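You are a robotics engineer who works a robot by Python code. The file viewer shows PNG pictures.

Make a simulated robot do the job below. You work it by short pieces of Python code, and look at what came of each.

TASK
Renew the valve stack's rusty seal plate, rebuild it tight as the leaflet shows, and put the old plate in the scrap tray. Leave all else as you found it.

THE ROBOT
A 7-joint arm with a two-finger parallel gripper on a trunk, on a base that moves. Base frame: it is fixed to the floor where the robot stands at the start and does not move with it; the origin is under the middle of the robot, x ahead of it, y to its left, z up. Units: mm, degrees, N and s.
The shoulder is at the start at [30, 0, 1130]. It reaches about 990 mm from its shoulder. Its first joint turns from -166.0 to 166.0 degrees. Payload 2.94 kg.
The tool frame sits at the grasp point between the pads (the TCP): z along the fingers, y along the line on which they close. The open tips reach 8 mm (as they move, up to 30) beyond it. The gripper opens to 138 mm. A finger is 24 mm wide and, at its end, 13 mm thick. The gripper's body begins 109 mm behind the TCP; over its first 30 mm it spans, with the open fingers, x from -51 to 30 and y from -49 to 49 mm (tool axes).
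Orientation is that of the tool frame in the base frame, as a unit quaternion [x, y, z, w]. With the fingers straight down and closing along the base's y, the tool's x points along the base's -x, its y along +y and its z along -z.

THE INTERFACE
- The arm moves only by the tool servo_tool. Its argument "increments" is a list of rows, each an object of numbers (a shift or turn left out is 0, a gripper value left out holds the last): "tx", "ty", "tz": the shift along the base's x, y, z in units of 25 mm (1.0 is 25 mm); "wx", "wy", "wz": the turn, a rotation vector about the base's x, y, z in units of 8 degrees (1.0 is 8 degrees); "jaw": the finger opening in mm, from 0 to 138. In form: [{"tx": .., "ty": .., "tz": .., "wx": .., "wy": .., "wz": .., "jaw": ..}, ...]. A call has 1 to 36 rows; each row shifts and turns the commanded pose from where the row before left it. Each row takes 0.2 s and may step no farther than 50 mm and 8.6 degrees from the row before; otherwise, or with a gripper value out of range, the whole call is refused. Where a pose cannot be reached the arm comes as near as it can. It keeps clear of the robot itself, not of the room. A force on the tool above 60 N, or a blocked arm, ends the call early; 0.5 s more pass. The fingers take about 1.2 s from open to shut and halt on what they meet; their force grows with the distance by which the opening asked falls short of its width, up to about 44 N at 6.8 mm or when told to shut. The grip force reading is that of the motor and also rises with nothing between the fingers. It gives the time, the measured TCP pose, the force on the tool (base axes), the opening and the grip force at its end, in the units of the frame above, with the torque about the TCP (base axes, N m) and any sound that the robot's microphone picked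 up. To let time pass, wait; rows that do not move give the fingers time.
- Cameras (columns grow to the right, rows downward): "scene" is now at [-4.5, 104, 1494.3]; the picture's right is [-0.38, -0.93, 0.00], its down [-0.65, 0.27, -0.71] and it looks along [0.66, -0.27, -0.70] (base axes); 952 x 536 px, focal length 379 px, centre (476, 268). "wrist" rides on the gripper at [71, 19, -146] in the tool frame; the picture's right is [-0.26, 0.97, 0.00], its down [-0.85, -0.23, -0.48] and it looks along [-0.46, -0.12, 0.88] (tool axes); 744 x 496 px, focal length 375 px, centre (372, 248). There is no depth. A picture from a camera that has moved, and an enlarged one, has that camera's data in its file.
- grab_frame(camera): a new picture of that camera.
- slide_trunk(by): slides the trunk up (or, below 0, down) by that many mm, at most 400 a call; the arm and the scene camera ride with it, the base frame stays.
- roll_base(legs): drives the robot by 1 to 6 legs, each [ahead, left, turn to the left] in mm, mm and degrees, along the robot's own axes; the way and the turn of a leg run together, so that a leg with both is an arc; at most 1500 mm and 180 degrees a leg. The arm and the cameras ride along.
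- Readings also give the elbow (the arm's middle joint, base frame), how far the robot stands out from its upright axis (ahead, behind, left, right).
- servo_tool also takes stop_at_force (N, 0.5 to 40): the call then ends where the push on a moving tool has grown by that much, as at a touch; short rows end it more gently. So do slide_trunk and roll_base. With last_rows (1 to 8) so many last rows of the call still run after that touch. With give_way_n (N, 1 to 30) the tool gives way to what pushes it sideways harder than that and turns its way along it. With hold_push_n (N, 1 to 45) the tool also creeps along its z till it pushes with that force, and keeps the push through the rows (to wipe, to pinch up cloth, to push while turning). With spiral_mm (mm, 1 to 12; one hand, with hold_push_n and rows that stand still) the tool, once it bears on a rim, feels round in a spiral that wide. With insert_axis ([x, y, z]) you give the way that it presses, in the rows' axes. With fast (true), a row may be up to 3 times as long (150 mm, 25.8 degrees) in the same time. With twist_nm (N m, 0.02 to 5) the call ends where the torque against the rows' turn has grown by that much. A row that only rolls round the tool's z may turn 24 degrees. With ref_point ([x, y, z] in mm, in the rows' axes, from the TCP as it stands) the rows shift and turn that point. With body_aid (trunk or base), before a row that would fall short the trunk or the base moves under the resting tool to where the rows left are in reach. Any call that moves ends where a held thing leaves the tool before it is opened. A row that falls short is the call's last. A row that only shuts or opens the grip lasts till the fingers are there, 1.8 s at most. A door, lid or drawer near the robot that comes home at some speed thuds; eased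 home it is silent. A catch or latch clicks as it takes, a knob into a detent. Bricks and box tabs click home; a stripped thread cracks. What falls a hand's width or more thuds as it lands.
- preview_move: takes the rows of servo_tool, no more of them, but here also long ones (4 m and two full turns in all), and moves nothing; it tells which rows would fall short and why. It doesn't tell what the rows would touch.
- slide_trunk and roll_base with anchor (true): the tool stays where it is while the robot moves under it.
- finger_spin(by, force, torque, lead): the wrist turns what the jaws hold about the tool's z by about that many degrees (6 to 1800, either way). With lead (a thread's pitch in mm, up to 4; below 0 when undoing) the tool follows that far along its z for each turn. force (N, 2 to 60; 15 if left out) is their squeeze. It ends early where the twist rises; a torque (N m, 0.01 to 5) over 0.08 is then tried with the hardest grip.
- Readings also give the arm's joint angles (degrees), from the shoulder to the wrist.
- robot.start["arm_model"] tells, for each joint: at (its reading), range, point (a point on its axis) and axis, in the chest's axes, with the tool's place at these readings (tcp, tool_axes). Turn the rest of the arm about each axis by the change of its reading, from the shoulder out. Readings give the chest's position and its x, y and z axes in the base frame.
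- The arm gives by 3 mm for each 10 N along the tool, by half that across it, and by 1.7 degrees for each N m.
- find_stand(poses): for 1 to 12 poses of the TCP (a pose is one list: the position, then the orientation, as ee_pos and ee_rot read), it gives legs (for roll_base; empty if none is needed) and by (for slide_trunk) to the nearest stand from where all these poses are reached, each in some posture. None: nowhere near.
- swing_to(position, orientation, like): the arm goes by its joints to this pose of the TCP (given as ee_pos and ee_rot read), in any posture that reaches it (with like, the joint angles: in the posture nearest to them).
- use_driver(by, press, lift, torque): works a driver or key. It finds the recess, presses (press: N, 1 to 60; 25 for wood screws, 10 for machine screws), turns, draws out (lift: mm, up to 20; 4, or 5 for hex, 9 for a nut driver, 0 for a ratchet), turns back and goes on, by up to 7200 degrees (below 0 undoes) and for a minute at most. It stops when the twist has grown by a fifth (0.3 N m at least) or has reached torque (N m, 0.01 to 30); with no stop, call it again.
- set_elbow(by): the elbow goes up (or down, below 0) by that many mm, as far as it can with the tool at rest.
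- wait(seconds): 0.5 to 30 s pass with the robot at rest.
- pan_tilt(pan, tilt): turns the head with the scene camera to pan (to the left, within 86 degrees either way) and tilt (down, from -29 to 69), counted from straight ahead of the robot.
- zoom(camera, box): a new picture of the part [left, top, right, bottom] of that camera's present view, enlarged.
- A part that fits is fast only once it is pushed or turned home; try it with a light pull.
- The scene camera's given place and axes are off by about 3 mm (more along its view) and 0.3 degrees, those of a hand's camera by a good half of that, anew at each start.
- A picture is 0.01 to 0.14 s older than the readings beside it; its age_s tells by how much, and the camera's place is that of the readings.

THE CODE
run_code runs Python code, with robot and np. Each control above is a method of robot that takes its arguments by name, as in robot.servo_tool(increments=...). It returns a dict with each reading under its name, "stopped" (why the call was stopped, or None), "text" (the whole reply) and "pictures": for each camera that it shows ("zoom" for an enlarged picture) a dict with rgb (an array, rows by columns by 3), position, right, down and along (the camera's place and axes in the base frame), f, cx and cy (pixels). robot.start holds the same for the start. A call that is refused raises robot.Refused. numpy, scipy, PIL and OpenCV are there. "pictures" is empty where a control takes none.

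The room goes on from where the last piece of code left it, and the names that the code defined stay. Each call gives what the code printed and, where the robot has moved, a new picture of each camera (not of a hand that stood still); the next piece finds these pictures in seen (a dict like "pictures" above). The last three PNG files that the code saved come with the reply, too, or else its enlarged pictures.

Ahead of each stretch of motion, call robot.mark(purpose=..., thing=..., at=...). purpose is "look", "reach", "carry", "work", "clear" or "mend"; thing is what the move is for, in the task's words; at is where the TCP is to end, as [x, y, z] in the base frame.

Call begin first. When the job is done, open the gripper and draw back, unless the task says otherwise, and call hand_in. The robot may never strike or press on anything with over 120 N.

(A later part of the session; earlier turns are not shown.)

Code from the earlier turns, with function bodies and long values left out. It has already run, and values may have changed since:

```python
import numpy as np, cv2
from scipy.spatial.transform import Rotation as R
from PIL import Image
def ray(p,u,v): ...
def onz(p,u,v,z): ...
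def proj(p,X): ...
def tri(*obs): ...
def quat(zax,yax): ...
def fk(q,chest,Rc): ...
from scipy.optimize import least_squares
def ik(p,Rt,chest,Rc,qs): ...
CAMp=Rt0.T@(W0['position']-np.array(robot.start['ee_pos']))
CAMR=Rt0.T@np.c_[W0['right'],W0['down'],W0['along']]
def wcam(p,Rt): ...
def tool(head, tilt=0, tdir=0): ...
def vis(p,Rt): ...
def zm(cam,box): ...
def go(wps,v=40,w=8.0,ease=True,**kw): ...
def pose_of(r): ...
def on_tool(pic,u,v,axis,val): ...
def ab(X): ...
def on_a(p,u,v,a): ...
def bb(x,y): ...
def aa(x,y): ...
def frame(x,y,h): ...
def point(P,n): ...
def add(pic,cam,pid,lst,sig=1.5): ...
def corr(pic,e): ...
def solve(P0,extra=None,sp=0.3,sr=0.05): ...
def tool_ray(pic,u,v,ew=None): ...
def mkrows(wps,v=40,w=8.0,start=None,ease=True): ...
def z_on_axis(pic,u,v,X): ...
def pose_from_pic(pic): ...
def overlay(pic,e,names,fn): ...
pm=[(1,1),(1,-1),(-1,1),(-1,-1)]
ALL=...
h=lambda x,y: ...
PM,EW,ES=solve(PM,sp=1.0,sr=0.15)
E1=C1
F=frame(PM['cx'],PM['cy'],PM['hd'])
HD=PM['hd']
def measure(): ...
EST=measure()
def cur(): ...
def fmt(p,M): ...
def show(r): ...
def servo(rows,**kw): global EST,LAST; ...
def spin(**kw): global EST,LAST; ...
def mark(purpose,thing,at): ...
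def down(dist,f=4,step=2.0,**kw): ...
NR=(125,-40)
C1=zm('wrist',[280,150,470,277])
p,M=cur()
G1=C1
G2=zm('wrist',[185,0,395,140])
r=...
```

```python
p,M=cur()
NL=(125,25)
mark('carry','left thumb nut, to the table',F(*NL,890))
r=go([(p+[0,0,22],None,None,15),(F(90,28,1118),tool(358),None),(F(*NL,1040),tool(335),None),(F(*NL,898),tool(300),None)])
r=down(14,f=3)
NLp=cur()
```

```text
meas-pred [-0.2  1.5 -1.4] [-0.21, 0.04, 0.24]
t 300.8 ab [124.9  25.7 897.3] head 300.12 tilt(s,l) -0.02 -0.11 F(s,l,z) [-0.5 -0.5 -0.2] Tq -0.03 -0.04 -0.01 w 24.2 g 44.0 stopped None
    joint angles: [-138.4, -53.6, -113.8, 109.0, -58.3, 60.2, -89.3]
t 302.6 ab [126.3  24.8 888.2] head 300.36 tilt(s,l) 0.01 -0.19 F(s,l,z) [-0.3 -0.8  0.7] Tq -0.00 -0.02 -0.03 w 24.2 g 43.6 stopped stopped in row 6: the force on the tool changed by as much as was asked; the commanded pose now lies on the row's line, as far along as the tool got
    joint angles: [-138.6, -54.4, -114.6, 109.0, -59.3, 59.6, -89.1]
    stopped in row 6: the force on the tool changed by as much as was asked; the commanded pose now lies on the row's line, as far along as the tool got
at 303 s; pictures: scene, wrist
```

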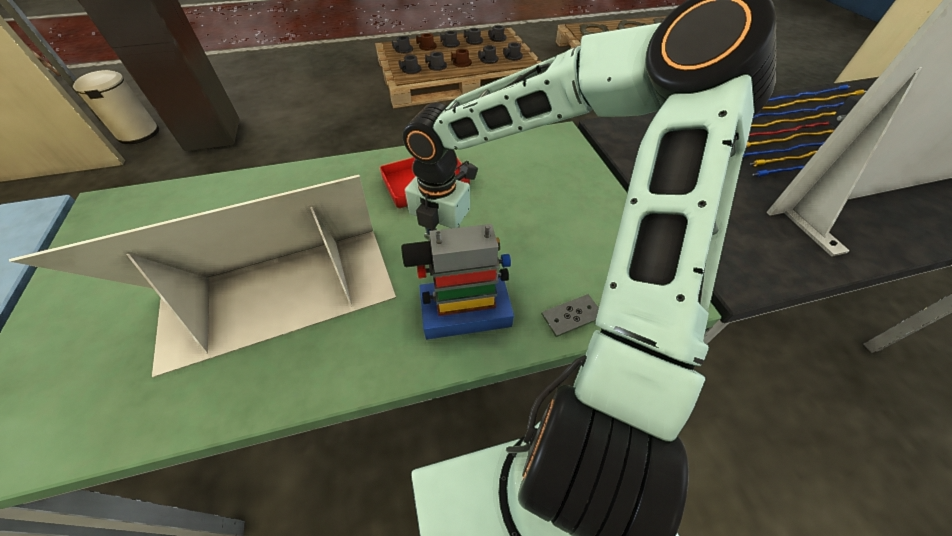

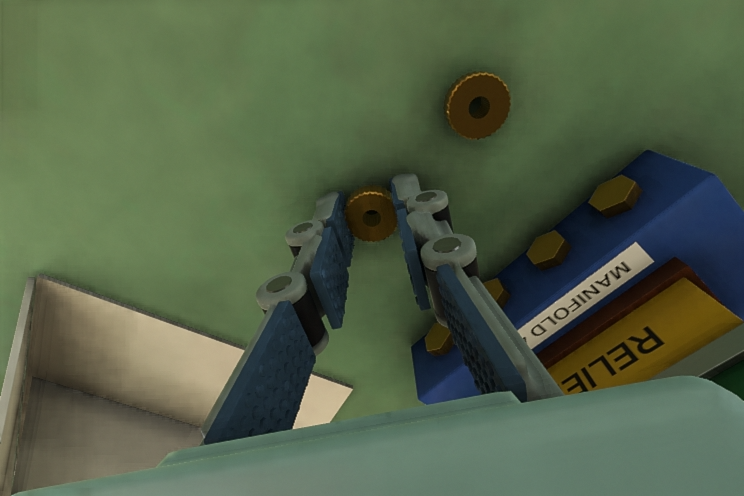

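```python
mark('clear','left thumb nut',F(*NL,930))
servo([dict(jaw=40)])
RG=tool(HD+180)
mark('reach','grey valve block on top of the stack',F(0,8,1061.5))
p,M=cur()
r=go([(p+[0,0,40],None,40,25),(F(118,20,1070),tool(270),72),(F(70,12,1128),tool(254),72),(F(0,8,1122),RG,72),(F(0,8,1061.5),RG,72,25)])
H1=zm('wrist',[230,30,520,290])
overlay(H1,EW,ALL,'a.png')
```

```text
meas-pred [-0.1  0.1  0.5] [0.06, -0.02, 0.0]
t 303.1 ab [126.2  24.9 888.5] head 300.36 tilt(s,l) 0.02 -0.16 F(s,l,z) [-0.2 -0.2  1.7] Tq 0.05 0.00 0.02 w 39.6 g 0.2 stopped None
    joint angles: [-138.5, -54.4, -114.5, 109.0, -59.3, 59.6, -89.2]
   meas-pred [-2.9 -0.6  1.9] [0.13, 0.16, -0.08]
t 306.1 ab [  -1.4    7.7 1062.4] head 244.68 tilt(s,l) -0.08 0.06 F(s,l,z) [-0.4 -0.1  0.1] Tq -0.02 0.01 0.01 w 71.3 g 0.1 stopped None
    joint angles: [-96.3, -18.9, -78.2, 123.3, -20.7, 62.4, -55.8]
at 306 s; pictures: scene, wrist, a.png
```

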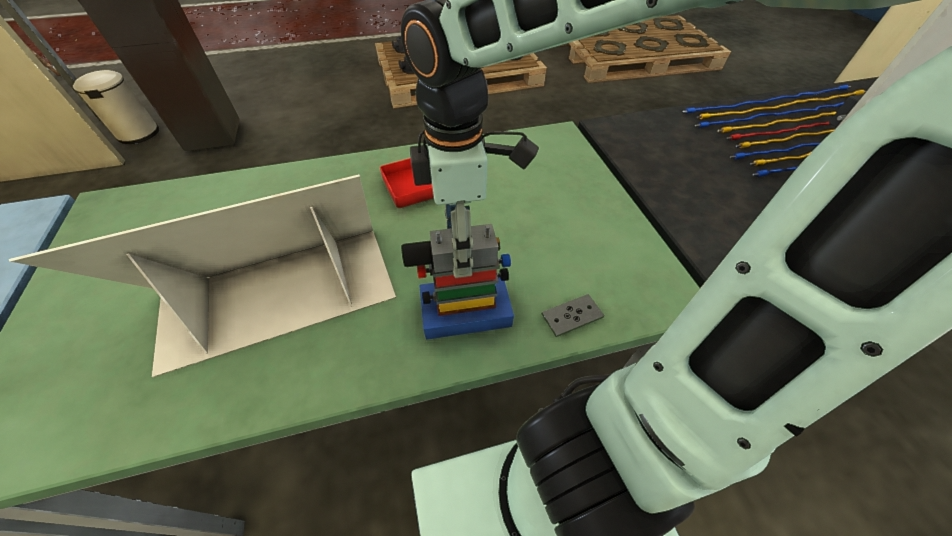

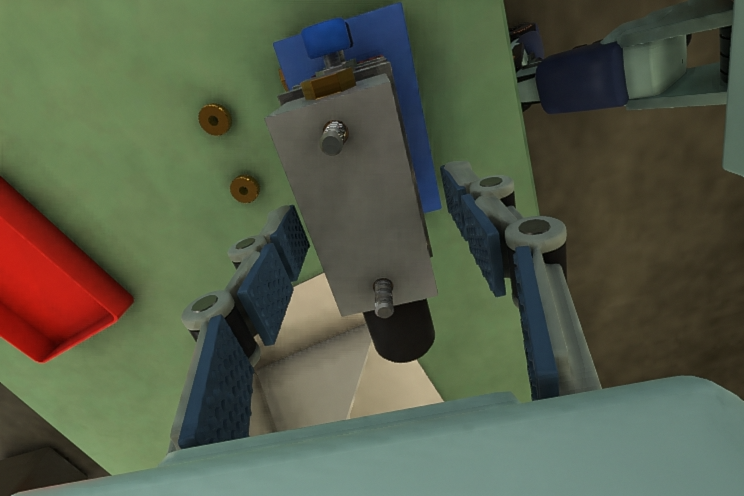

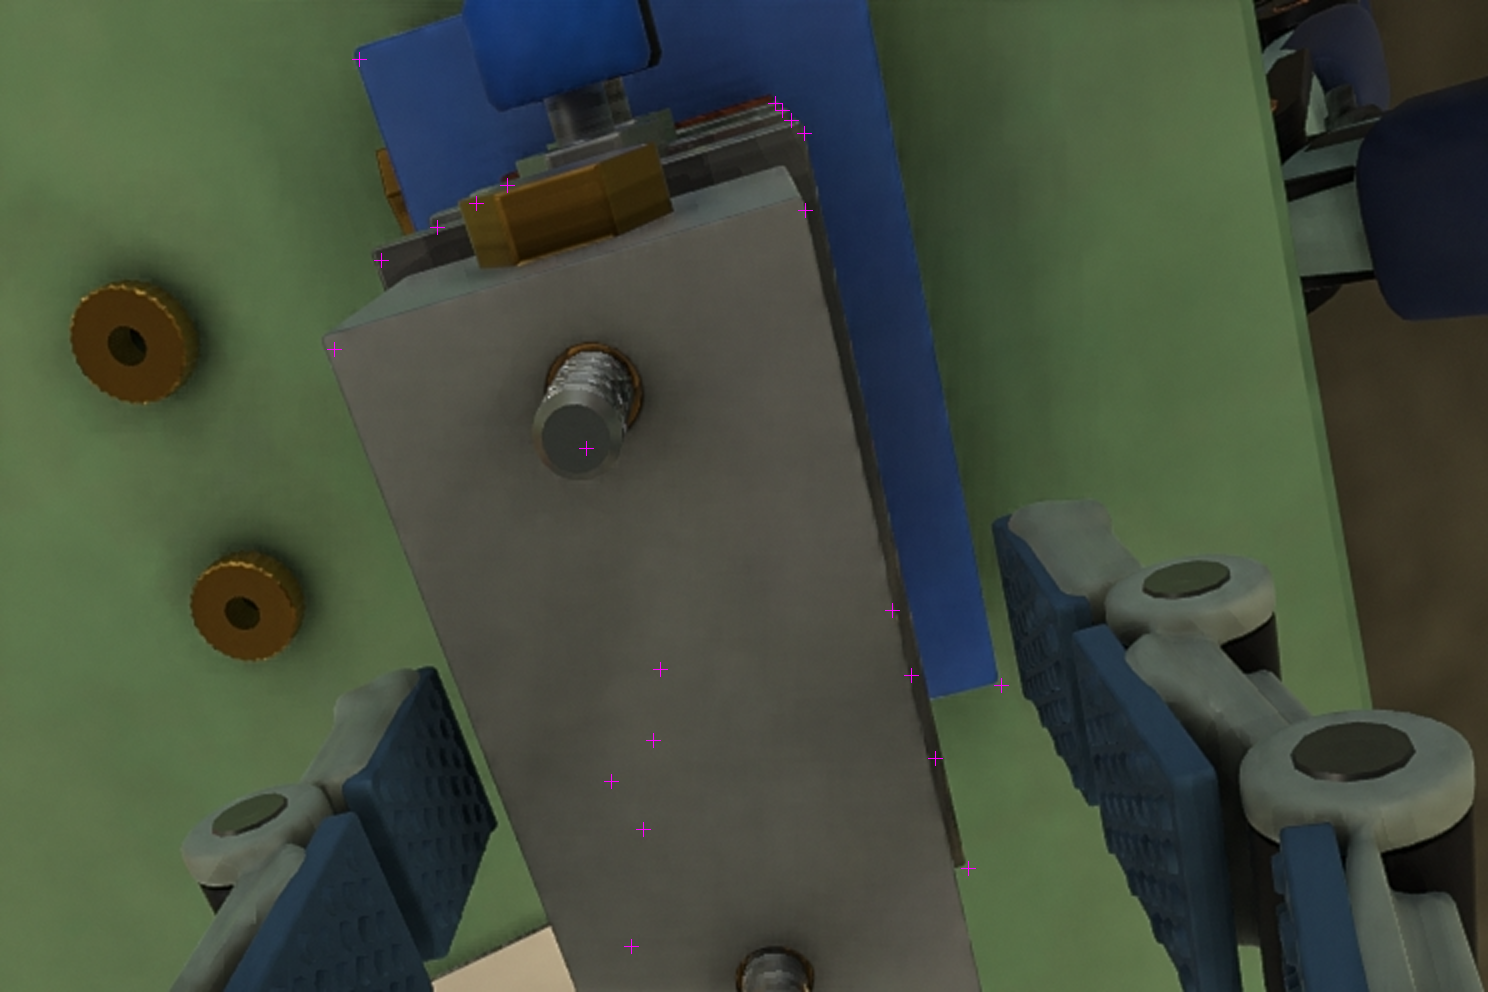

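```python
from scipy.ndimage import map_coordinates,gaussian_filter
add(G1,'w',7,[(('stud',1),(362,266)),(('vt',1,1),(253,357))])
add(G2,'w',7,[(('stud',-1),(332,239)),(('vt',1,-1),(151,244)),(('vt',-1,-1),(477,15)),(('bt',1,-1),(221,126))])
add(H1,'w',8,[(('stud',-1),h(578,438)),(('bt',1,-1),h(354,50)),(('bt',-1,1),h(999,684))])
def extra(P,ew):
    o,d=tool_ray(E1,362,262,ew);X=o+d*(19.3-o[2])/d[2]
    return [X[1]/0.15]
PM,EW,ES=solve(PM,extra=extra,sp=1.0,sr=0.15)
F=frame(PM['cx'],PM['cy'],PM['hd']);HD=PM['hd']
C0=np.array([PM['cx'],PM['cy'],0]);l_=np.array([np.cos(np.radians(HD)),np.sin(np.radians(HD)),0]);s_=np.array([l_[1],-l_[0],0]);RG=tool(HD+180)
ZS=PM['zs'];ZB=PM['zb']
def projs(p,X):
    d=np.atleast_2d(X)-p['position'];z=d@p['along']
    return np.c_[p['cx']+p['f']*(d@p['right'])/z,p['cy']+p['f']*(d@p['down'])/z]
def samp(im,uv):
    return np.stack([map_coordinates(im[...,c],[uv[...,1],uv[...,0]],order=1,mode='nearest') for c in range(im.shape[2])],-1)
def zoom_at(cam,pic,X,half):
    u,v=proj(pic,X);H,W=pic['rgb'].shape[:2];hw=half*W/H
    x0=int(np.clip(u-hw,0,W-2*hw));y0=int(np.clip(v-half,0,H-2*half))
    return zm(cam,[x0,y0,x0+int(2*hw),y0+int(2*half)])
TH=np.linspace(0,2*np.pi,72,endpoint=False)
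def find_circle(c,X,rad,search=3.0,sign=0,step=0.12):
    """circle of radius rad, level, near X; gives pixel of its centre"""
    im=gaussian_filter(c['rgb'].astype(float),(0.8,0.8,0))
    ring=np.c_[np.cos(TH),np.sin(TH),0*TH]
    mmpx=np.linalg.norm(X-c['position'])/c['f'];dr=1.3*mmpx
    best=np.array(X,float)
    for sr_,st in ((search,max(step,mmpx*0.9)),(2.5*mmpx,mmpx*0.25)):
        g=np.arange(-sr_,sr_+1e-6,st);off=np.array([[x,y,0] for x in g for y in g])
        pin=projs(c,(best+off[:,None,:]+ring*(rad-dr)).reshape(-1,3));pout=projs(c,(best+off[:,None,:]+ring*(rad+dr)).reshape(-1,3))
        d=(samp(im,pout)-samp(im,pin))
        d=np.linalg.norm(d,axis=-1) if sign==0 else sign*d.sum(-1)/1.7
        sc=np.clip(d,-15,25).reshape(len(off),-1).mean(1)
        best=best+off[np.argmax(sc)]
    return proj(c,best),best,sc.max()
def base_edges(c,srch=5.0):
    im=gaussian_filter(c['rgb'].astype(float),(0.7,0.7,0));H,W=im.shape[:2];out=[]
    hb,wb=PM['hb'],PM['wb'];cam=ab(c['position'])
    E=[]
    if cam[1]>-hb-8: E+=[(F(a,-hb,ZB),-l_,'R') for a in np.arange(-44,45,2.)]
    if cam[1]<hb+8: E+=[(F(a,hb,ZB),l_,'L') for a in np.arange(-44,45,2.)]
    if cam[0]>-wb-8: E+=[(F(-wb,b,ZB),-s_,'rear') for b in np.arange(-76,77,2.)]
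    if cam[0]<wb+8: E+=[(F(wb,b,ZB),s_,'front') for b in np.arange(-76,77,2.)]
    t=np.arange(-srch,srch+.01,0.1)
    for X,n,k in E:
        uv=projs(c,X+t[:,None]*n)
        if uv.min()<1 or uv[:,0].max()>W-2 or uv[:,1].max()>H-2: continue
        col=samp(im,uv);f=(col[:,2]-col[:,1])/(col[:,2]+col[:,1]+1)
        if not(0.2<f[:8].mean()<0.42 and f[-8:].mean()<-0.12 and col[-8:,1].mean()>col[-8:,0].mean()*1.15): continue
        g=col[:,2]-col[:,1];i=np.argmax(g<0)
        if i<9 or i>len(t)-9: continue
        mid=(g[i-9:i-6].mean()+g[i+6:i+9].mean())/2;j=np.argmax(g<mid)
        if j==0: continue
        tt=t[j-1]+0.1*(g[j-1]-mid)/(g[j-1]-g[j])
        out.append((c,proj(c,X+tt*n),X,n,k))
    return out
DE=dict(R=0,L=0,rear=0,front=0)
def locate(studs=(1,-1),base=True,verbose=True,fn=None,extra_pts=()):
    W=robot.grab_frame(camera='wrist')['pictures']['wrist'];cW=corr(W,EW)
    pts=list(extra_pts);ed=[];ims=[]
    for k in studs:
        z=zoom_at('wrist',cW,F(0,36*k,ZS),42);c=corr(z,EW)
        uv,Xs,sc=find_circle(c,F(0,36*k,ZS),2.85,sign=1)
        pts.append((z,uv,F(0,36*k,ZS)))
        if verbose: print('   stud',k,'off',(ab(Xs)-[0,36*k,ZS])[:2],'score %.1f'%sc)
        im=z['rgb'].copy()
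        for q in projs(c,Xs+2.85*np.c_[np.cos(TH),np.sin(TH),0*TH])[::4]: cv2.circle(im,(int(round(q[0])),int(round(q[1]))),1,(255,0,255),-1)
        u,v=np.round(uv).astype(int);im=cv2.copyMakeBorder(im,90,90,90,90,0);ims.append(im[v:v+180,u:u+180])
    if base:
        uv=projs(cW,[F(a*52,b*84,ZB) for a,b in pm]);lo=np.clip(uv.min(0)-4,0,None);hi=np.minimum(uv.max(0)+4,[744,496])
        z=zm('wrist',[*lo,*hi]);ed=[(z,)+e[1:] for e in base_edges(corr(z,EW))]
    def f(e,usep=True):
        res=list(e/[1.5,1.5,1.2,.12,.12,.15]);cs={}
        for z,uv,X in (pts if usep else []):
            c=corr(corr(z,EW),e);o,d=ray(c,*uv);Y=o+d*(X[2]-o[2])/d[2];res+=list((Y-X)[:2]/0.1)
        if ed:
            c=corr(corr(ed[0][0],EW),e)
            for z,uv,X,n,k in ed:
                o,d=ray(c,*uv);Y=o+d*(X[2]-o[2])/d[2];res.append(((Y-X)@n-DE[k])/0.6)
        return np.array(res)
    def tcp(e):
        c=corr(cW,e);Mc=np.c_[c['right'],c['down'],c['along']]
        U,_,V=np.linalg.svd(CAMR);Mt=Mc@(U@V@R.from_rotvec(np.radians(EW[3:])).as_matrix()).T
        return c['position']-Mt@(CAMp+CAMR@EW[:3]),Mt
    s=least_squares(f,np.zeros(6),loss='soft_l1');out=tcp(s.x)
    if verbose:
        print('   pic pose ',fmt(*tcp(np.zeros(6))))
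        if ed and pts:
            s2=least_squares(f,np.zeros(6),loss='soft_l1',kwargs=dict(usep=False));print('   base only',fmt(*tcp(s2.x)))
        rr=s.fun[6+2*len(pts):]*0.6
        print('   located  ',fmt(*out),{k:(sum(e[4]==k for e in ed),round(float(np.median([x for x,e in zip(rr,ed) if e[4]==k] or [0])),2)) for k in DE},np.round(s.fun[6:6+2*len(pts)]*.1,2).tolist())
    if fn and ims: Image.fromarray(np.hstack(ims)).save(fn)
    global CE;CE=s.x
    return out
loc=locate(fn='a.png')
print('est',fmt(*EST))
```

```text
{'cx': (602.75, 0.51), 'cy': (-6.05, 0.51), 'hd': (64.66, 0.15), 'hs': (36.11, 0.17), 'zs': (1080.09, 2.2), 'hv': (47.89, 0.21), 'wv': (23.73, 0.12), 'zv': (1061.18, 2.23), 'hb': (79.81, 0.37), 'wb': (47.77, 0.25), 'zb': (896.79, 2.64), 'hp': (51.93, 0.22), 'wp': (26.73, 0.15), 't': (7.27, 0.56), 'z0': (904.88, 2.66), 'z1': (942.81, 2.54), 'z2': (980.93, 2.42), 'z3': (1019.32, 2.31), 'nx': (479.5, 0.83), 'ny': (-166.2, 0.93), 'nh': (78.69, 0.17), 'zn': (864.66, 2.68), 'pa': (12.06, 0.16), 'pb': (13.06, 0.13)}
ew [0.11, 0.8, 3.1, -0.06, 0.04, 0.01] [0.37, 1.01, 1.99, 0.07, 0.09, 0.13] es [0.76, -0.05, 3.3, 0.05, 0.18, -0.05]
0 [-0.08, -0.17, -0.88, 0.13, -0.06, 0.05]
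2 [-1.55, -0.46, 0.1, 0.02, -0.02, 0.01]
4 [-0.39, 0.33, -0.77, 0.01, -0.03, -0.08]
5 [-0.93, 0.32, 0.27, -0.07, 0.02, 0.09]
6 [-0.33, 0.38, 0.98, -0.15, -0.12, -0.03]
7 [0.16, 0.34, 0.17, -0.02, 0.02, -0.01]
8 [-0.02, 0.35, 0.63, -0.03, 0.01, -0.04]
10 [0.07, 0.18, 0.38, 0.0, 0.04, -0.04]
12 [0.0, -0.16, -0.27, 0.0, -0.0, 0.02]
15 [0.01, -0.03, 0.02, 0.01, 0.01, 0.0]
rms 0.47578608591632915
  out 2 ('stud', -1) [-4.2  0.3]
  out 4 ('pt', 0, 1, 1) [0.4 4.9]
   stud 1 off [0.2 0.3] score 10.1
   stud -1 off [ 0.2 -0.8] score 10.9
   pic pose  ab [  -2.5    7.  1062.8] head 244.62 tilt(s,l) -0.13 0.06
   base only ab [  -2.3    8.3 1060.6] head 244.64 tilt(s,l) -0.13 0.10
   located   ab [  -2.4    8.2 1060.8] head 244.64 tilt(s,l) -0.09 0.12 {'R': (29, -0.09), 'L': (7, 0.03), 'rear': (77, 0.03), 'front': (13, 0.1)} [-0.0, -0.03, 0.01, 0.03]
est ab [  -1.1    7.8 1062.4] head 244.68 tilt(s,l) -0.08 0.06
at 306 s; pictures: a.png
```

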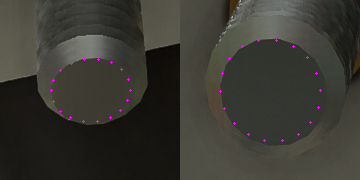

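```python
EST=loc
ZV=PM['zv'];ZP=[PM['z%d'%i] for i in range(4)];ZT=ZB-40
r=go([(F(0,8,1060.5),RG,56)],v=3)
r=servo([dict(jaw=0),dict(),dict()])
loc=locate()
```

```text
meas-pred [ 0.4 -0.7  1.2] [0.07, -0.34, 0.05]
t 306.8 ab [   0.2    7.7 1061.1] head 244.68 tilt(s,l) 0.17 0.03 F(s,l,z) [ 0.2  0.1 -0.3] Tq -0.01 0.02 0.01 w 55.6 g 0.1 stopped None
    joint angles: [-96.3, -18.7, -78.3, 123.3, -20.9, 62.0, -55.8]
   meas-pred [-0.2 -0.6  0.6] [-0.41, 0.02, 0.03]
t 307.9 ab [   0.1    7.4 1061.4] head 244.70 tilt(s,l) 0.16 -0.17 F(s,l,z) [-2.2 -1.2  0.4] Tq 0.04 -0.00 -0.03 w 47.5 g 42.7 stopped None
    joint angles: [-97.3, -18.2, -79.4, 123.0, -20.7, 62.1, -56.0]
   stud 1 off [ 0.  -0.2] score 11.8
   stud -1 off [ 0.1 -0.8] score 11.6
   pic pose  ab [  -0.     6.5 1061.7] head 244.72 tilt(s,l) 0.15 -0.38
   base only ab [   0.1    7.7 1060. ] head 244.67 tilt(s,l) 0.13 -0.35
   located   ab [   0.1    7.6 1060.5] head 244.65 tilt(s,l) 0.15 -0.31 {'R': (30, -0.1), 'L': (0, 0.0), 'rear': (57, 0.04), 'front': (13, 0.14)} [-0.01, -0.02, 0.01, 0.02]
at 308 s; pictures: scene, wrist, 111_zoom.png, 112_zoom.png, 113_zoom.png
```

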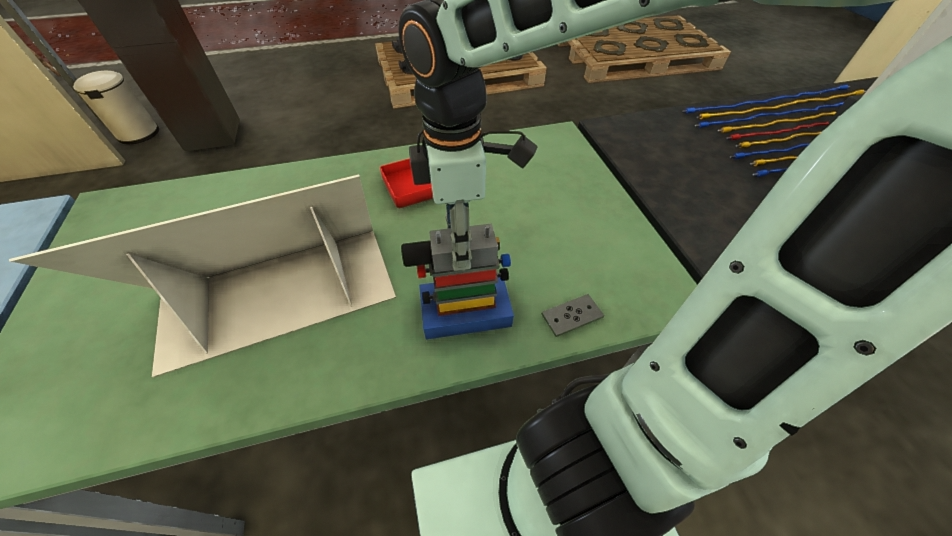

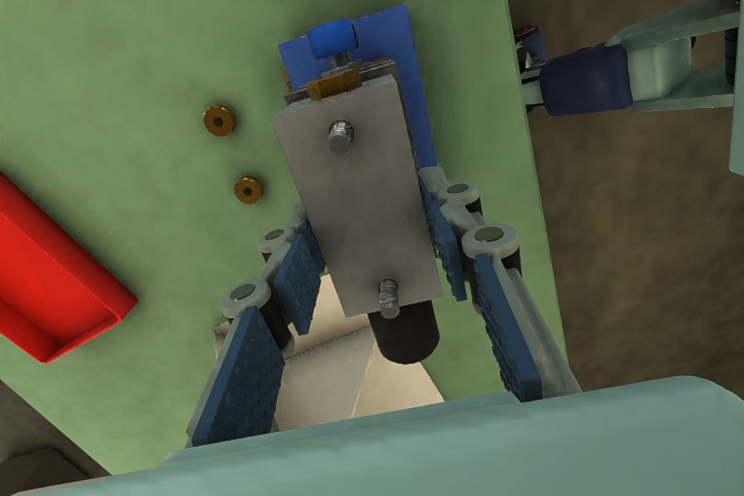

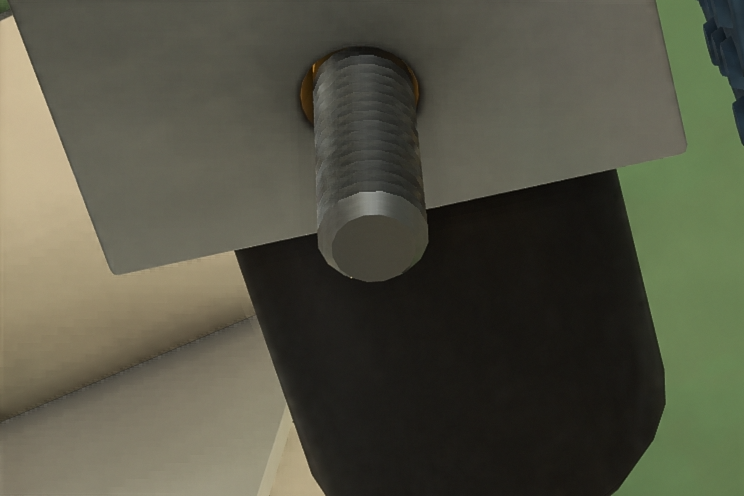

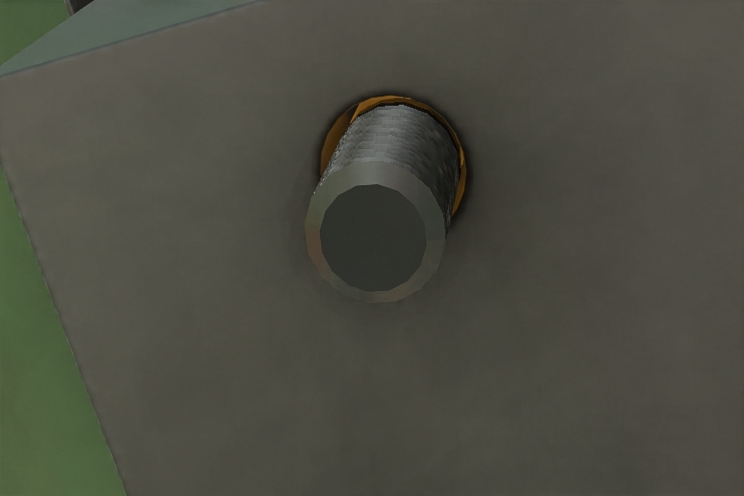

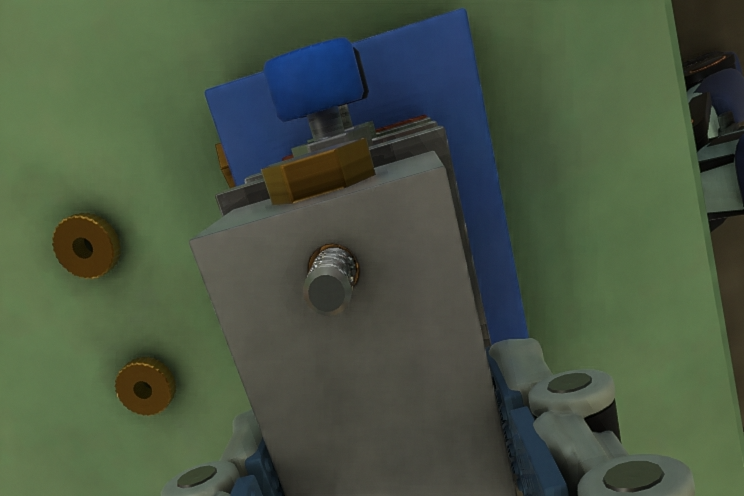

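```python
EST=loc
GR={}  # grasp records
GR['valve']=dict(at=loc,bottom=ZP[3])
SP=dict(valve=(235,-182),red=(147,-190),green=(58,-190),yellow=(215,-15))
p,M=cur()
mark('carry','grey valve block, off the studs to the table',F(*SP['valve'],ZT+p[2]-ZP[3]))
r=go([(p+[0,0,8],None,None,6),(p+[0,0,72],None,None,16)])
loc=locate(studs=())
def scn(box=(385,150,545,345),fn='a.png',sc=1.0):
    z=zm('scene',box);im=Image.fromarray(z['rgb'])
    if sc!=1: im=im.resize((int(im.width*sc),int(im.height*sc)),Image.LANCZOS)
    im.save(fn);return z
z=scn((400,170,530,280))
```

```text
meas-pred [1.9 0.8 1.2] [-0.18, 0.04, 0.04]
t 309.8 ab [   1.     8.  1133.1] head 244.67 tilt(s,l) 0.14 -0.40 F(s,l,z) [  0.6   0.3 -12.5] Tq -0.06 0.01 -0.02 w 47.5 g 42.7 stopped None
    joint angles: [-90.0, -21.1, -67.3, 114.5, -20.5, 75.1, -54.8]
   pic pose  ab [   1.8    8.  1133.2] head 244.70 tilt(s,l) 0.12 -0.50
   located   ab [   2.     9.  1131.9] head 244.65 tilt(s,l) 0.11 -0.46 {'R': (45, -0.23), 'L': (0, 0.0), 'rear': (68, 0.02), 'front': (13, 0.05)} []
at 310 s; pictures: scene, wrist, a.png
```

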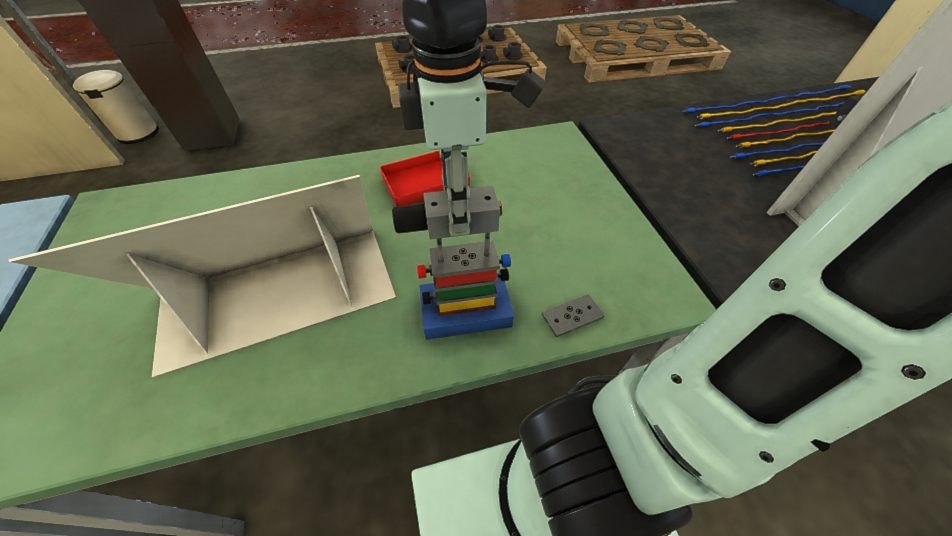

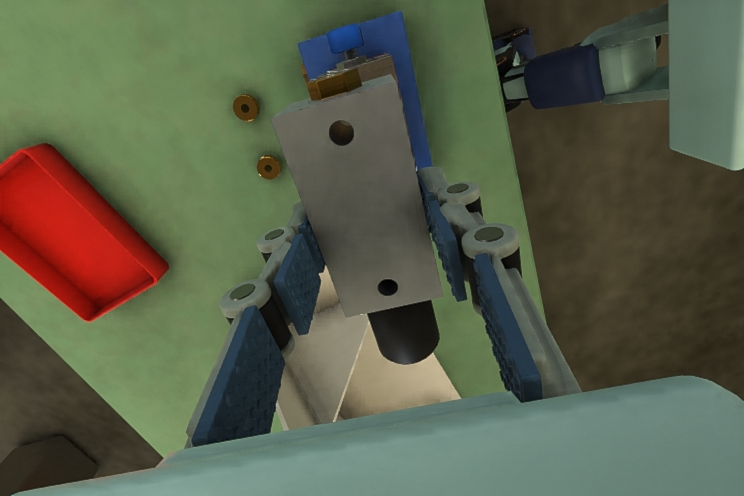

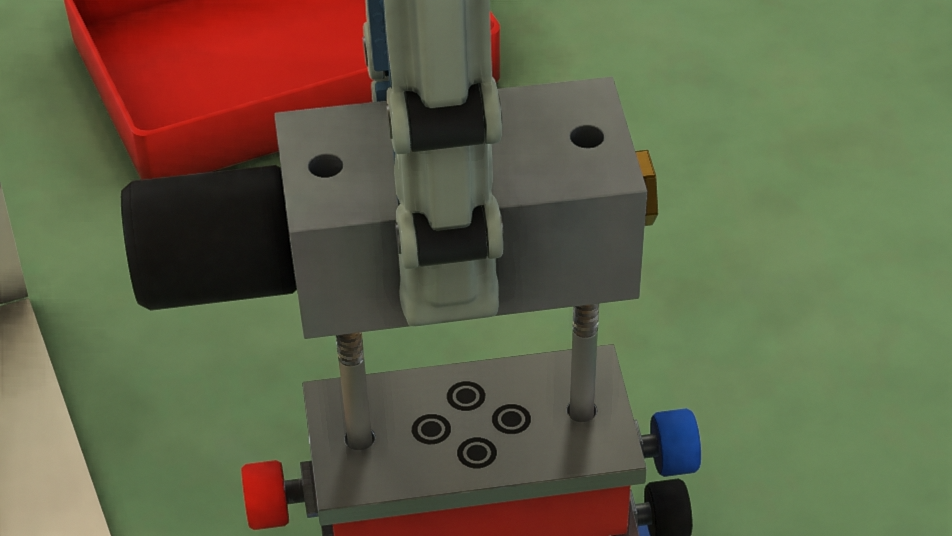

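```python
def toolcam(pic):
    U,_,V=np.linalg.svd(CAMR);Mc=U@V@R.from_rotvec(np.radians(EW[3:])).as_matrix()
    q=dict(pic);q['position']=CAMp+CAMR@EW[:3];q['right'],q['down'],q['along']=Mc.T
    return q
def held_holes(zt,x0=0.0,rad=4.9,fn=None,search=4.0,sign=0):
    W=robot.grab_frame(camera='wrist')['pictures']['wrist'];cW=toolcam(W);uvs=[];ims=[];cs=[]
    for k in (1,-1):
        X=np.array([x0+36*k,0,zt]);z=zoom_at('wrist',cW,X,42);c=toolcam(z)
        uv,Xs,sc=find_circle(c,X,rad,search=search,sign=sign);uvs.append(uv);cs.append(c)
        print('   hole',k,np.round(Xs,2).tolist(),'score %.1f'%sc)
        im=z['rgb'].copy()
        for q in projs(c,Xs+rad*np.c_[np.cos(TH),np.sin(TH),0*TH])[::3]: cv2.circle(im,(int(round(q[0])),int(round(q[1]))),1,(255,0,255),-1)
        u,v=np.round(uv).astype(int);im=cv2.copyMakeBorder(im,110,110,110,110,0);ims.append(im[v:v+220,u:u+220])
    def at(zz): return [onz(c,*uv,zz) for c,uv in zip(cs,uvs)]
    a,b=at(zt);d0=np.linalg.norm(a-b);cz=cs[0]['position'][2];z2=cz+(zt-cz)*72.2/d0;a2,b2=at(z2)
    print('   spacing %.2f mid'%d0,np.round((a+b)/2,2).tolist(),'| by spacing mid',np.round((a2+b2)/2,2).tolist(),'yaw %.2f'%np.degrees(np.arctan2(a[1]-b[1],a[0]-b[0])))
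    if fn: Image.fromarray(np.hstack(ims)).save(fn)
    return (a2+b2)/2,np.degrees(np.arctan2(a[1]-b[1],a[0]-b[0]))
GR['valve']['holes']=held_holes(GR['valve']['at'][0][2]-ZV,x0=7.6,fn='a.png')
EST=loc
zt=ZT+GR['valve']['at'][0][2]-ZP[3]
r=go([(F(85,-55,1128),None,None),(F(215,-166,990),None,None),(F(*SP['valve'],zt+9),None,None,30)],v=36)
r=down(16,f=5)
GR['valve']['put']=cur()
```

```text
hole 1 [43.27, -0.25, -0.72] score 15.4
   hole -1 [-28.62, -0.14, -0.72] score 21.4
   spacing 71.89 mid [7.32, -0.19, -0.72] | by spacing mid [7.06, -0.27, -0.1] yaw -0.08
t 313.7 ab [ 234.1 -185.5  907.1] head 244.63 tilt(s,l) 0.15 -0.01 F(s,l,z) [  0.4   0.2 -11.1] Tq -0.09 -0.01 0.00 w 47.5 g 42.7 stopped None
    joint angles: [-129.3, -58.7, -122.8, 82.4, -51.3, 66.9, -70.4]
t 315.6 ab [ 234.1 -182.6  899.6] head 244.71 tilt(s,l) 0.14 -0.21 F(s,l,z) [  0.    0.2 -10.9] Tq -0.12 -0.02 0.00 w 47.5 g 42.7 stopped stopped in row 7: the force on the tool changed by as much as was asked; the commanded pose now lies on the row's line, as far along as the tool got
    joint angles: [-130.0, -58.7, -124.1, 82.6, -51.0, 65.8, -70.3]
    stopped in row 7: the force on the tool changed by as much as was asked; the commanded pose now lies on the row's line, as far along as the tool got
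at 316 s; pictures: scene, wrist, a.png
```

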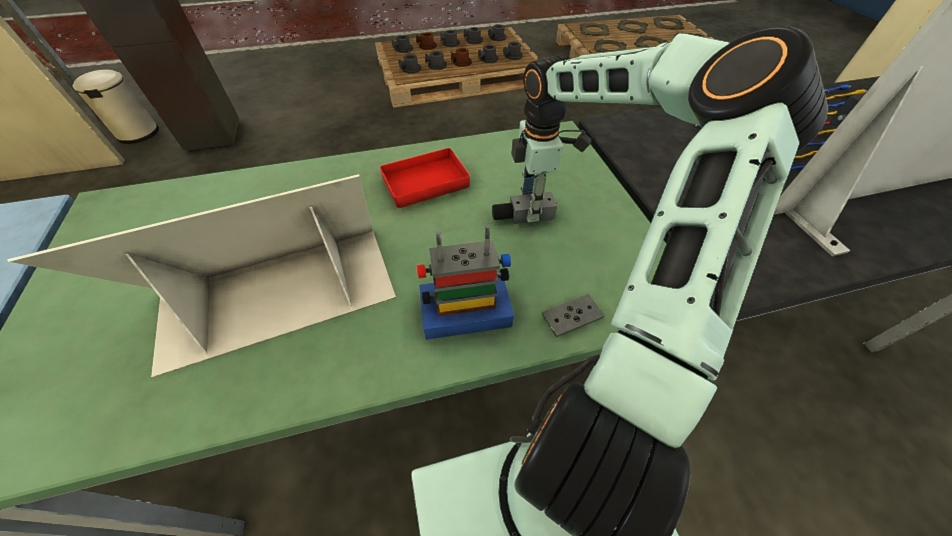

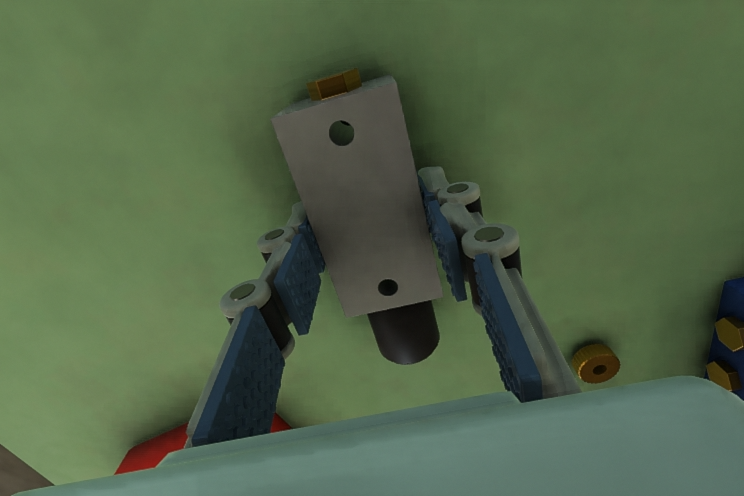

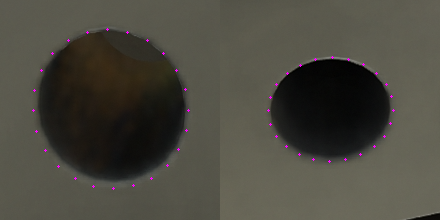

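```python
r=servo([dict(tz=-0.05),dict(tz=-0.05)])
GR['valve']['put']=cur()
Image.fromarray(seen['wrist']['rgb'][:8,:8]).save('a.png')
```

```text
meas-pred [-0.2  0.   2.4] [-0.15, 0.0, 0.03]
t 316.2 ab [ 234.  -182.6  898.3] head 244.73 tilt(s,l) 0.14 -0.29 F(s,l,z) [ 1.   1.5 -6.7] Tq -0.30 -0.03 0.05 w 47.5 g 42.7 stopped None
    joint angles: [-130.1, -58.7, -124.2, 82.6, -51.1, 65.8, -70.3]
at 316 s; pictures: scene, wrist, a.png
```

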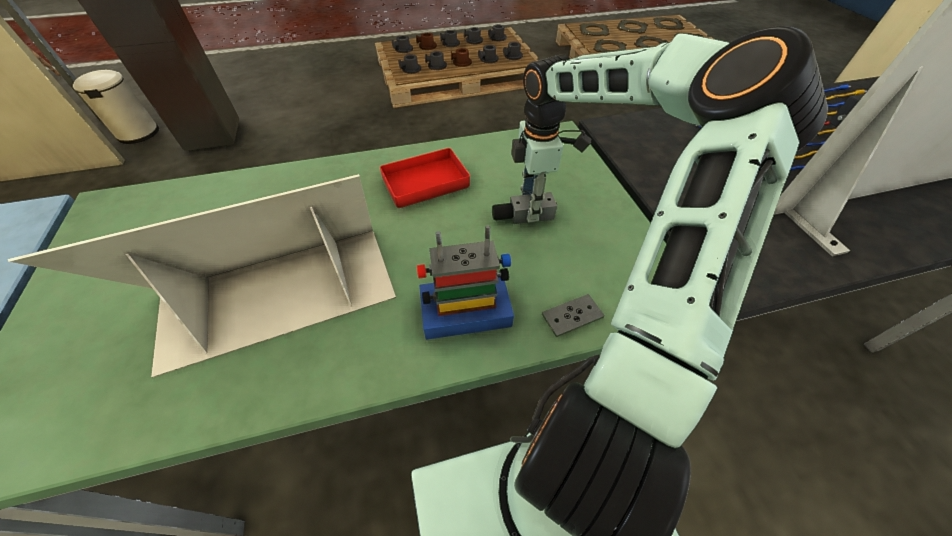

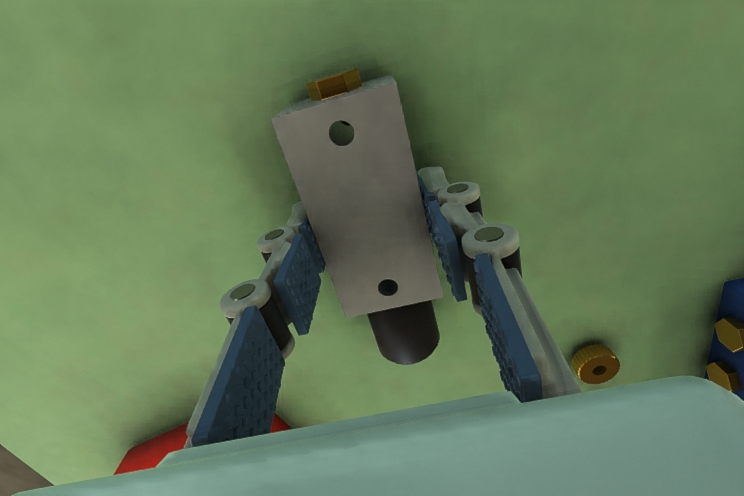

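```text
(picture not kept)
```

```python
SP=dict(valve=(235,-182),red=(215,10),green=(147,-190),yellow=(58,-190))
def blank(): Image.fromarray(np.zeros((4,4,3),np.uint8)).save('z.png')
p,M=cur()
mark('clear','grey valve block',p+[0,0,50])
servo([dict(jaw=70)])
zg=ZP[3]-8-4+29
mark('reach','top seal plate',F(0,0,zg))
r=go([(p+[0,0,50],None,72,25),(F(95,-55,1095),RG,72),(F(0,0,1120),RG,72),(F(0,0,zg),RG,72,25)])
loc=locate(fn='a.png')
```

```text
meas-pred [ 1.6 -0.3  0.3] [-0.09, 0.0, 0.07]
t 318.1 ab [ 234.8 -182.7  898.4] head 244.76 tilt(s,l) 0.14 -0.33 F(s,l,z) [ 0.2  0.  -1.5] Tq 0.04 -0.01 -0.03 w 70.4 g 0.1 stopped None
    joint angles: [-130.2, -58.9, -124.2, 82.5, -51.2, 65.9, -70.2]
   meas-pred [-0.2 -2.  -1.8] [0.11, -0.05, 0.01]
t 321.8 ab [  -0.1   -1.  1035.4] head 244.66 tilt(s,l) 0.02 0.05 F(s,l,z) [-0.7 -0.7 -0.3] Tq -0.02 -0.01 -0.03 w 72.6 g 0.1 stopped None
    joint angles: [-100.2, -17.7, -85.3, 126.2, -21.0, 57.0, -57.6]
   stud 1 off [ 0.2 -0.5] score 16.9
   stud -1 off [-0.  -1.2] score 10.0
   pic pose  ab [  -0.5   -2.6 1034. ] head 244.59 tilt(s,l) 0.09 0.09
   base only ab [  -0.4   -1.3 1033.1] head 244.67 tilt(s,l) 0.10 0.12
   located   ab [  -0.4   -1.1 1033.1] head 244.70 tilt(s,l) 0.09 0.05 {'R': (44, -0.01), 'L': (6, -0.03), 'rear': (51, 0.01), 'front': (15, 0.07)} [0.04, -0.02, -0.05, 0.01]
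at 322 s; pictures: scene, wrist, a.png
```

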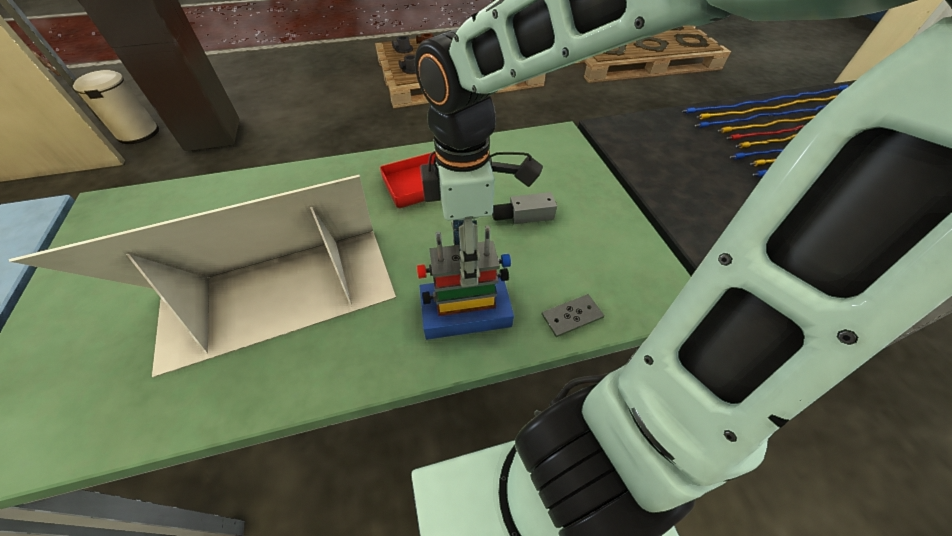

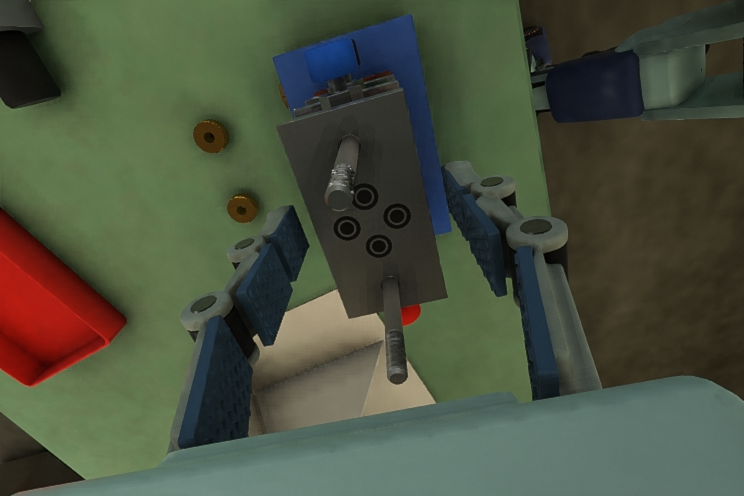

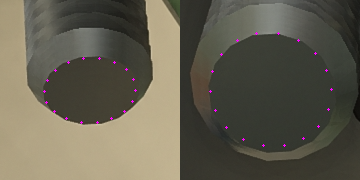

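```python
def close_at(p,M,pre=62):
    rows=mkrows([(p,M,pre)],v=4,ease=False)+[dict(jaw=0),dict()]
    return servo(rows)
EST=loc
r=close_at(F(0,0,1034.5),RG)
loc=locate(verbose=False);EST=loc;print(fmt(*loc))
GR['P3']=dict(at=loc,bottom=ZP[3]-8)
p,M=cur()
mark('carry','top seal plate, off the studs onto the valve block',F(235,-190,ZT+42+p[2]-ZP[3]+8))
r=go([(p+[0,0,79],None,None,14)],give_way_n=3)
loc=locate(studs=())
GR['P3']['holes']=held_holes(GR['P3']['at'][0][2]-ZP[3],rad=4.75,fn='a.png')
```

```text
meas-pred [-0.7 -0.6  0.6] [0.13, -0.02, -0.35]
t 322.9 ab [  -0.3   -0.3 1034.8] head 244.48 tilt(s,l) 0.01 0.07 F(s,l,z) [-0.1 -0.1  0. ] Tq -0.02 -0.01 0.00 w 53.5 g 43.6 stopped None
    joint angles: [-100.3, -17.5, -85.2, 126.0, -20.8, 57.2, -57.3]
ab [  -0.6    0.3 1034.5] head 244.31 tilt(s,l) 0.07 0.10
t 324.7 ab [   0.     0.4 1115.7] head 244.35 tilt(s,l) 0.09 0.14 F(s,l,z) [ 0.4  0.4 -3.4] Tq 0.04 -0.04 0.02 w 53.5 g 43.1 stopped None
    joint angles: [-87.6, -20.4, -68.1, 117.4, -19.8, 71.4, -56.9]
   pic pose  ab [   0.     0.3 1115.8] head 244.31 tilt(s,l) 0.12 0.10
   located   ab [  -0.     0.4 1113.4] head 244.30 tilt(s,l) 0.10 0.10 {'R': (45, -0.0), 'L': (0, 0.0), 'rear': (63, 0.02), 'front': (14, 0.04)} []
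   hole 1 [35.84, -0.26, 15.2] score 20.1
   hole -1 [-35.5, 0.38, 15.2] score 20.0
   spacing 71.35 mid [0.17, 0.06, 15.2] | by spacing mid [-0.65, -0.16, 17.1] yaw -0.52
at 325 s; pictures: scene, wrist, a.png
```

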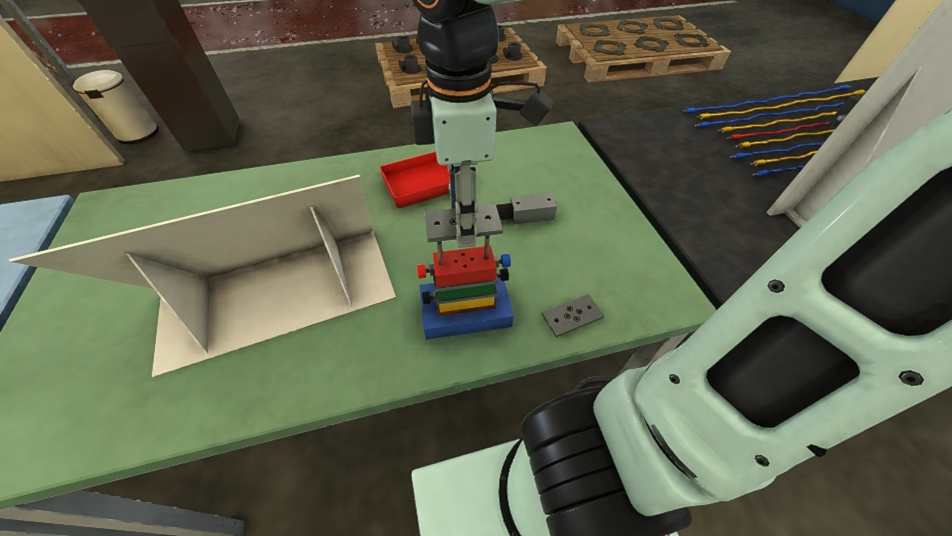

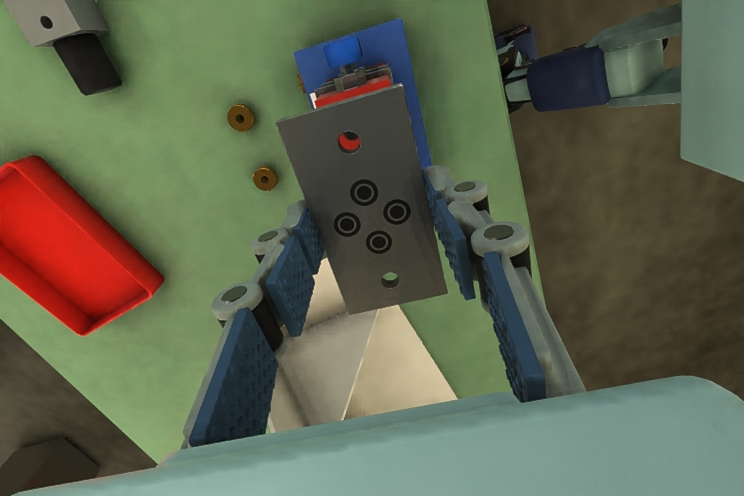

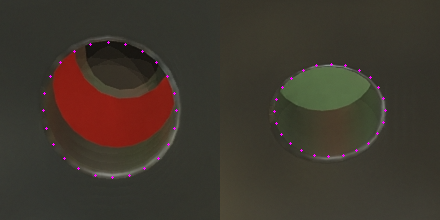

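```python
def world_circle(X,rad,ce=None,search=5.0,sign=0,half=42):
    W=robot.grab_frame(camera='wrist')['pictures']['wrist'];e=np.zeros(6) if ce is None else ce
    z=zoom_at('wrist',corr(corr(W,EW),e),X,half);c=corr(corr(z,EW),e)
    uv,Xs,sc=find_circle(c,X,rad,search=search,sign=sign,step=0.25);print('   circle',ab(Xs),'score %.1f'%sc);return Xs
def held_ports(zt,x0=0.0):
    W=robot.grab_frame(camera='wrist')['pictures']['wrist'];cW=toolcam(W)
    z=zoom_at('wrist',cW,np.array([x0,0,zt]),50);c=toolcam(z);o=[]
    for d in ((13,0),(-13,0),(0,12),(0,-12)):
        uv,Xs,sc=find_circle(c,np.array([x0+d[0],d[1],zt]),5.9,search=3.5,sign=1);o.append(Xs)
    o=np.array(o);print('   ports mid',np.round(o.mean(0),2).tolist(),'span %.2f %.2f'%(o[0,0]-o[1,0],o[2,1]-o[3,1]),'score %.1f'%sc)
    return o.mean(0)
held_ports(15.2)
Xv=world_circle(F(234,-153.8,ZT+42),4.75,CE,sign=1)
EST=loc
av,bv=234.3,-190
zt=ZT+42+GR['P3']['at'][0][2]-(ZP[3]-8)+1
r=go([(F(85,-60,1108),RG,None),(F(av-15,bv+14,990),None,None),(F(av,bv,zt+13),None,None,25)],v=38)
z=scn((480,150,590,240),sc=0.8)
```

```text
ports mid [-0.13, -0.45, 15.2] span 25.02 23.74 score 9.7
   circle [ 233.7 -154.1  898.8] score 25.0
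   meas-pred [-0.2 -0.2  2.6] [0.15, -0.01, 0.25]
t 327.7 ab [ 234.2 -190.1  937.3] head 244.78 tilt(s,l) 0.01 0.08 F(s,l,z) [-0.2  0.1 -3.5] Tq -0.02 -0.01 0.01 w 53.5 g 43.2 stopped None
    joint angles: [-129.3, -55.5, -123.2, 80.5, -47.3, 69.4, -73.6]
at 328 s; pictures: scene, wrist, a.png
```

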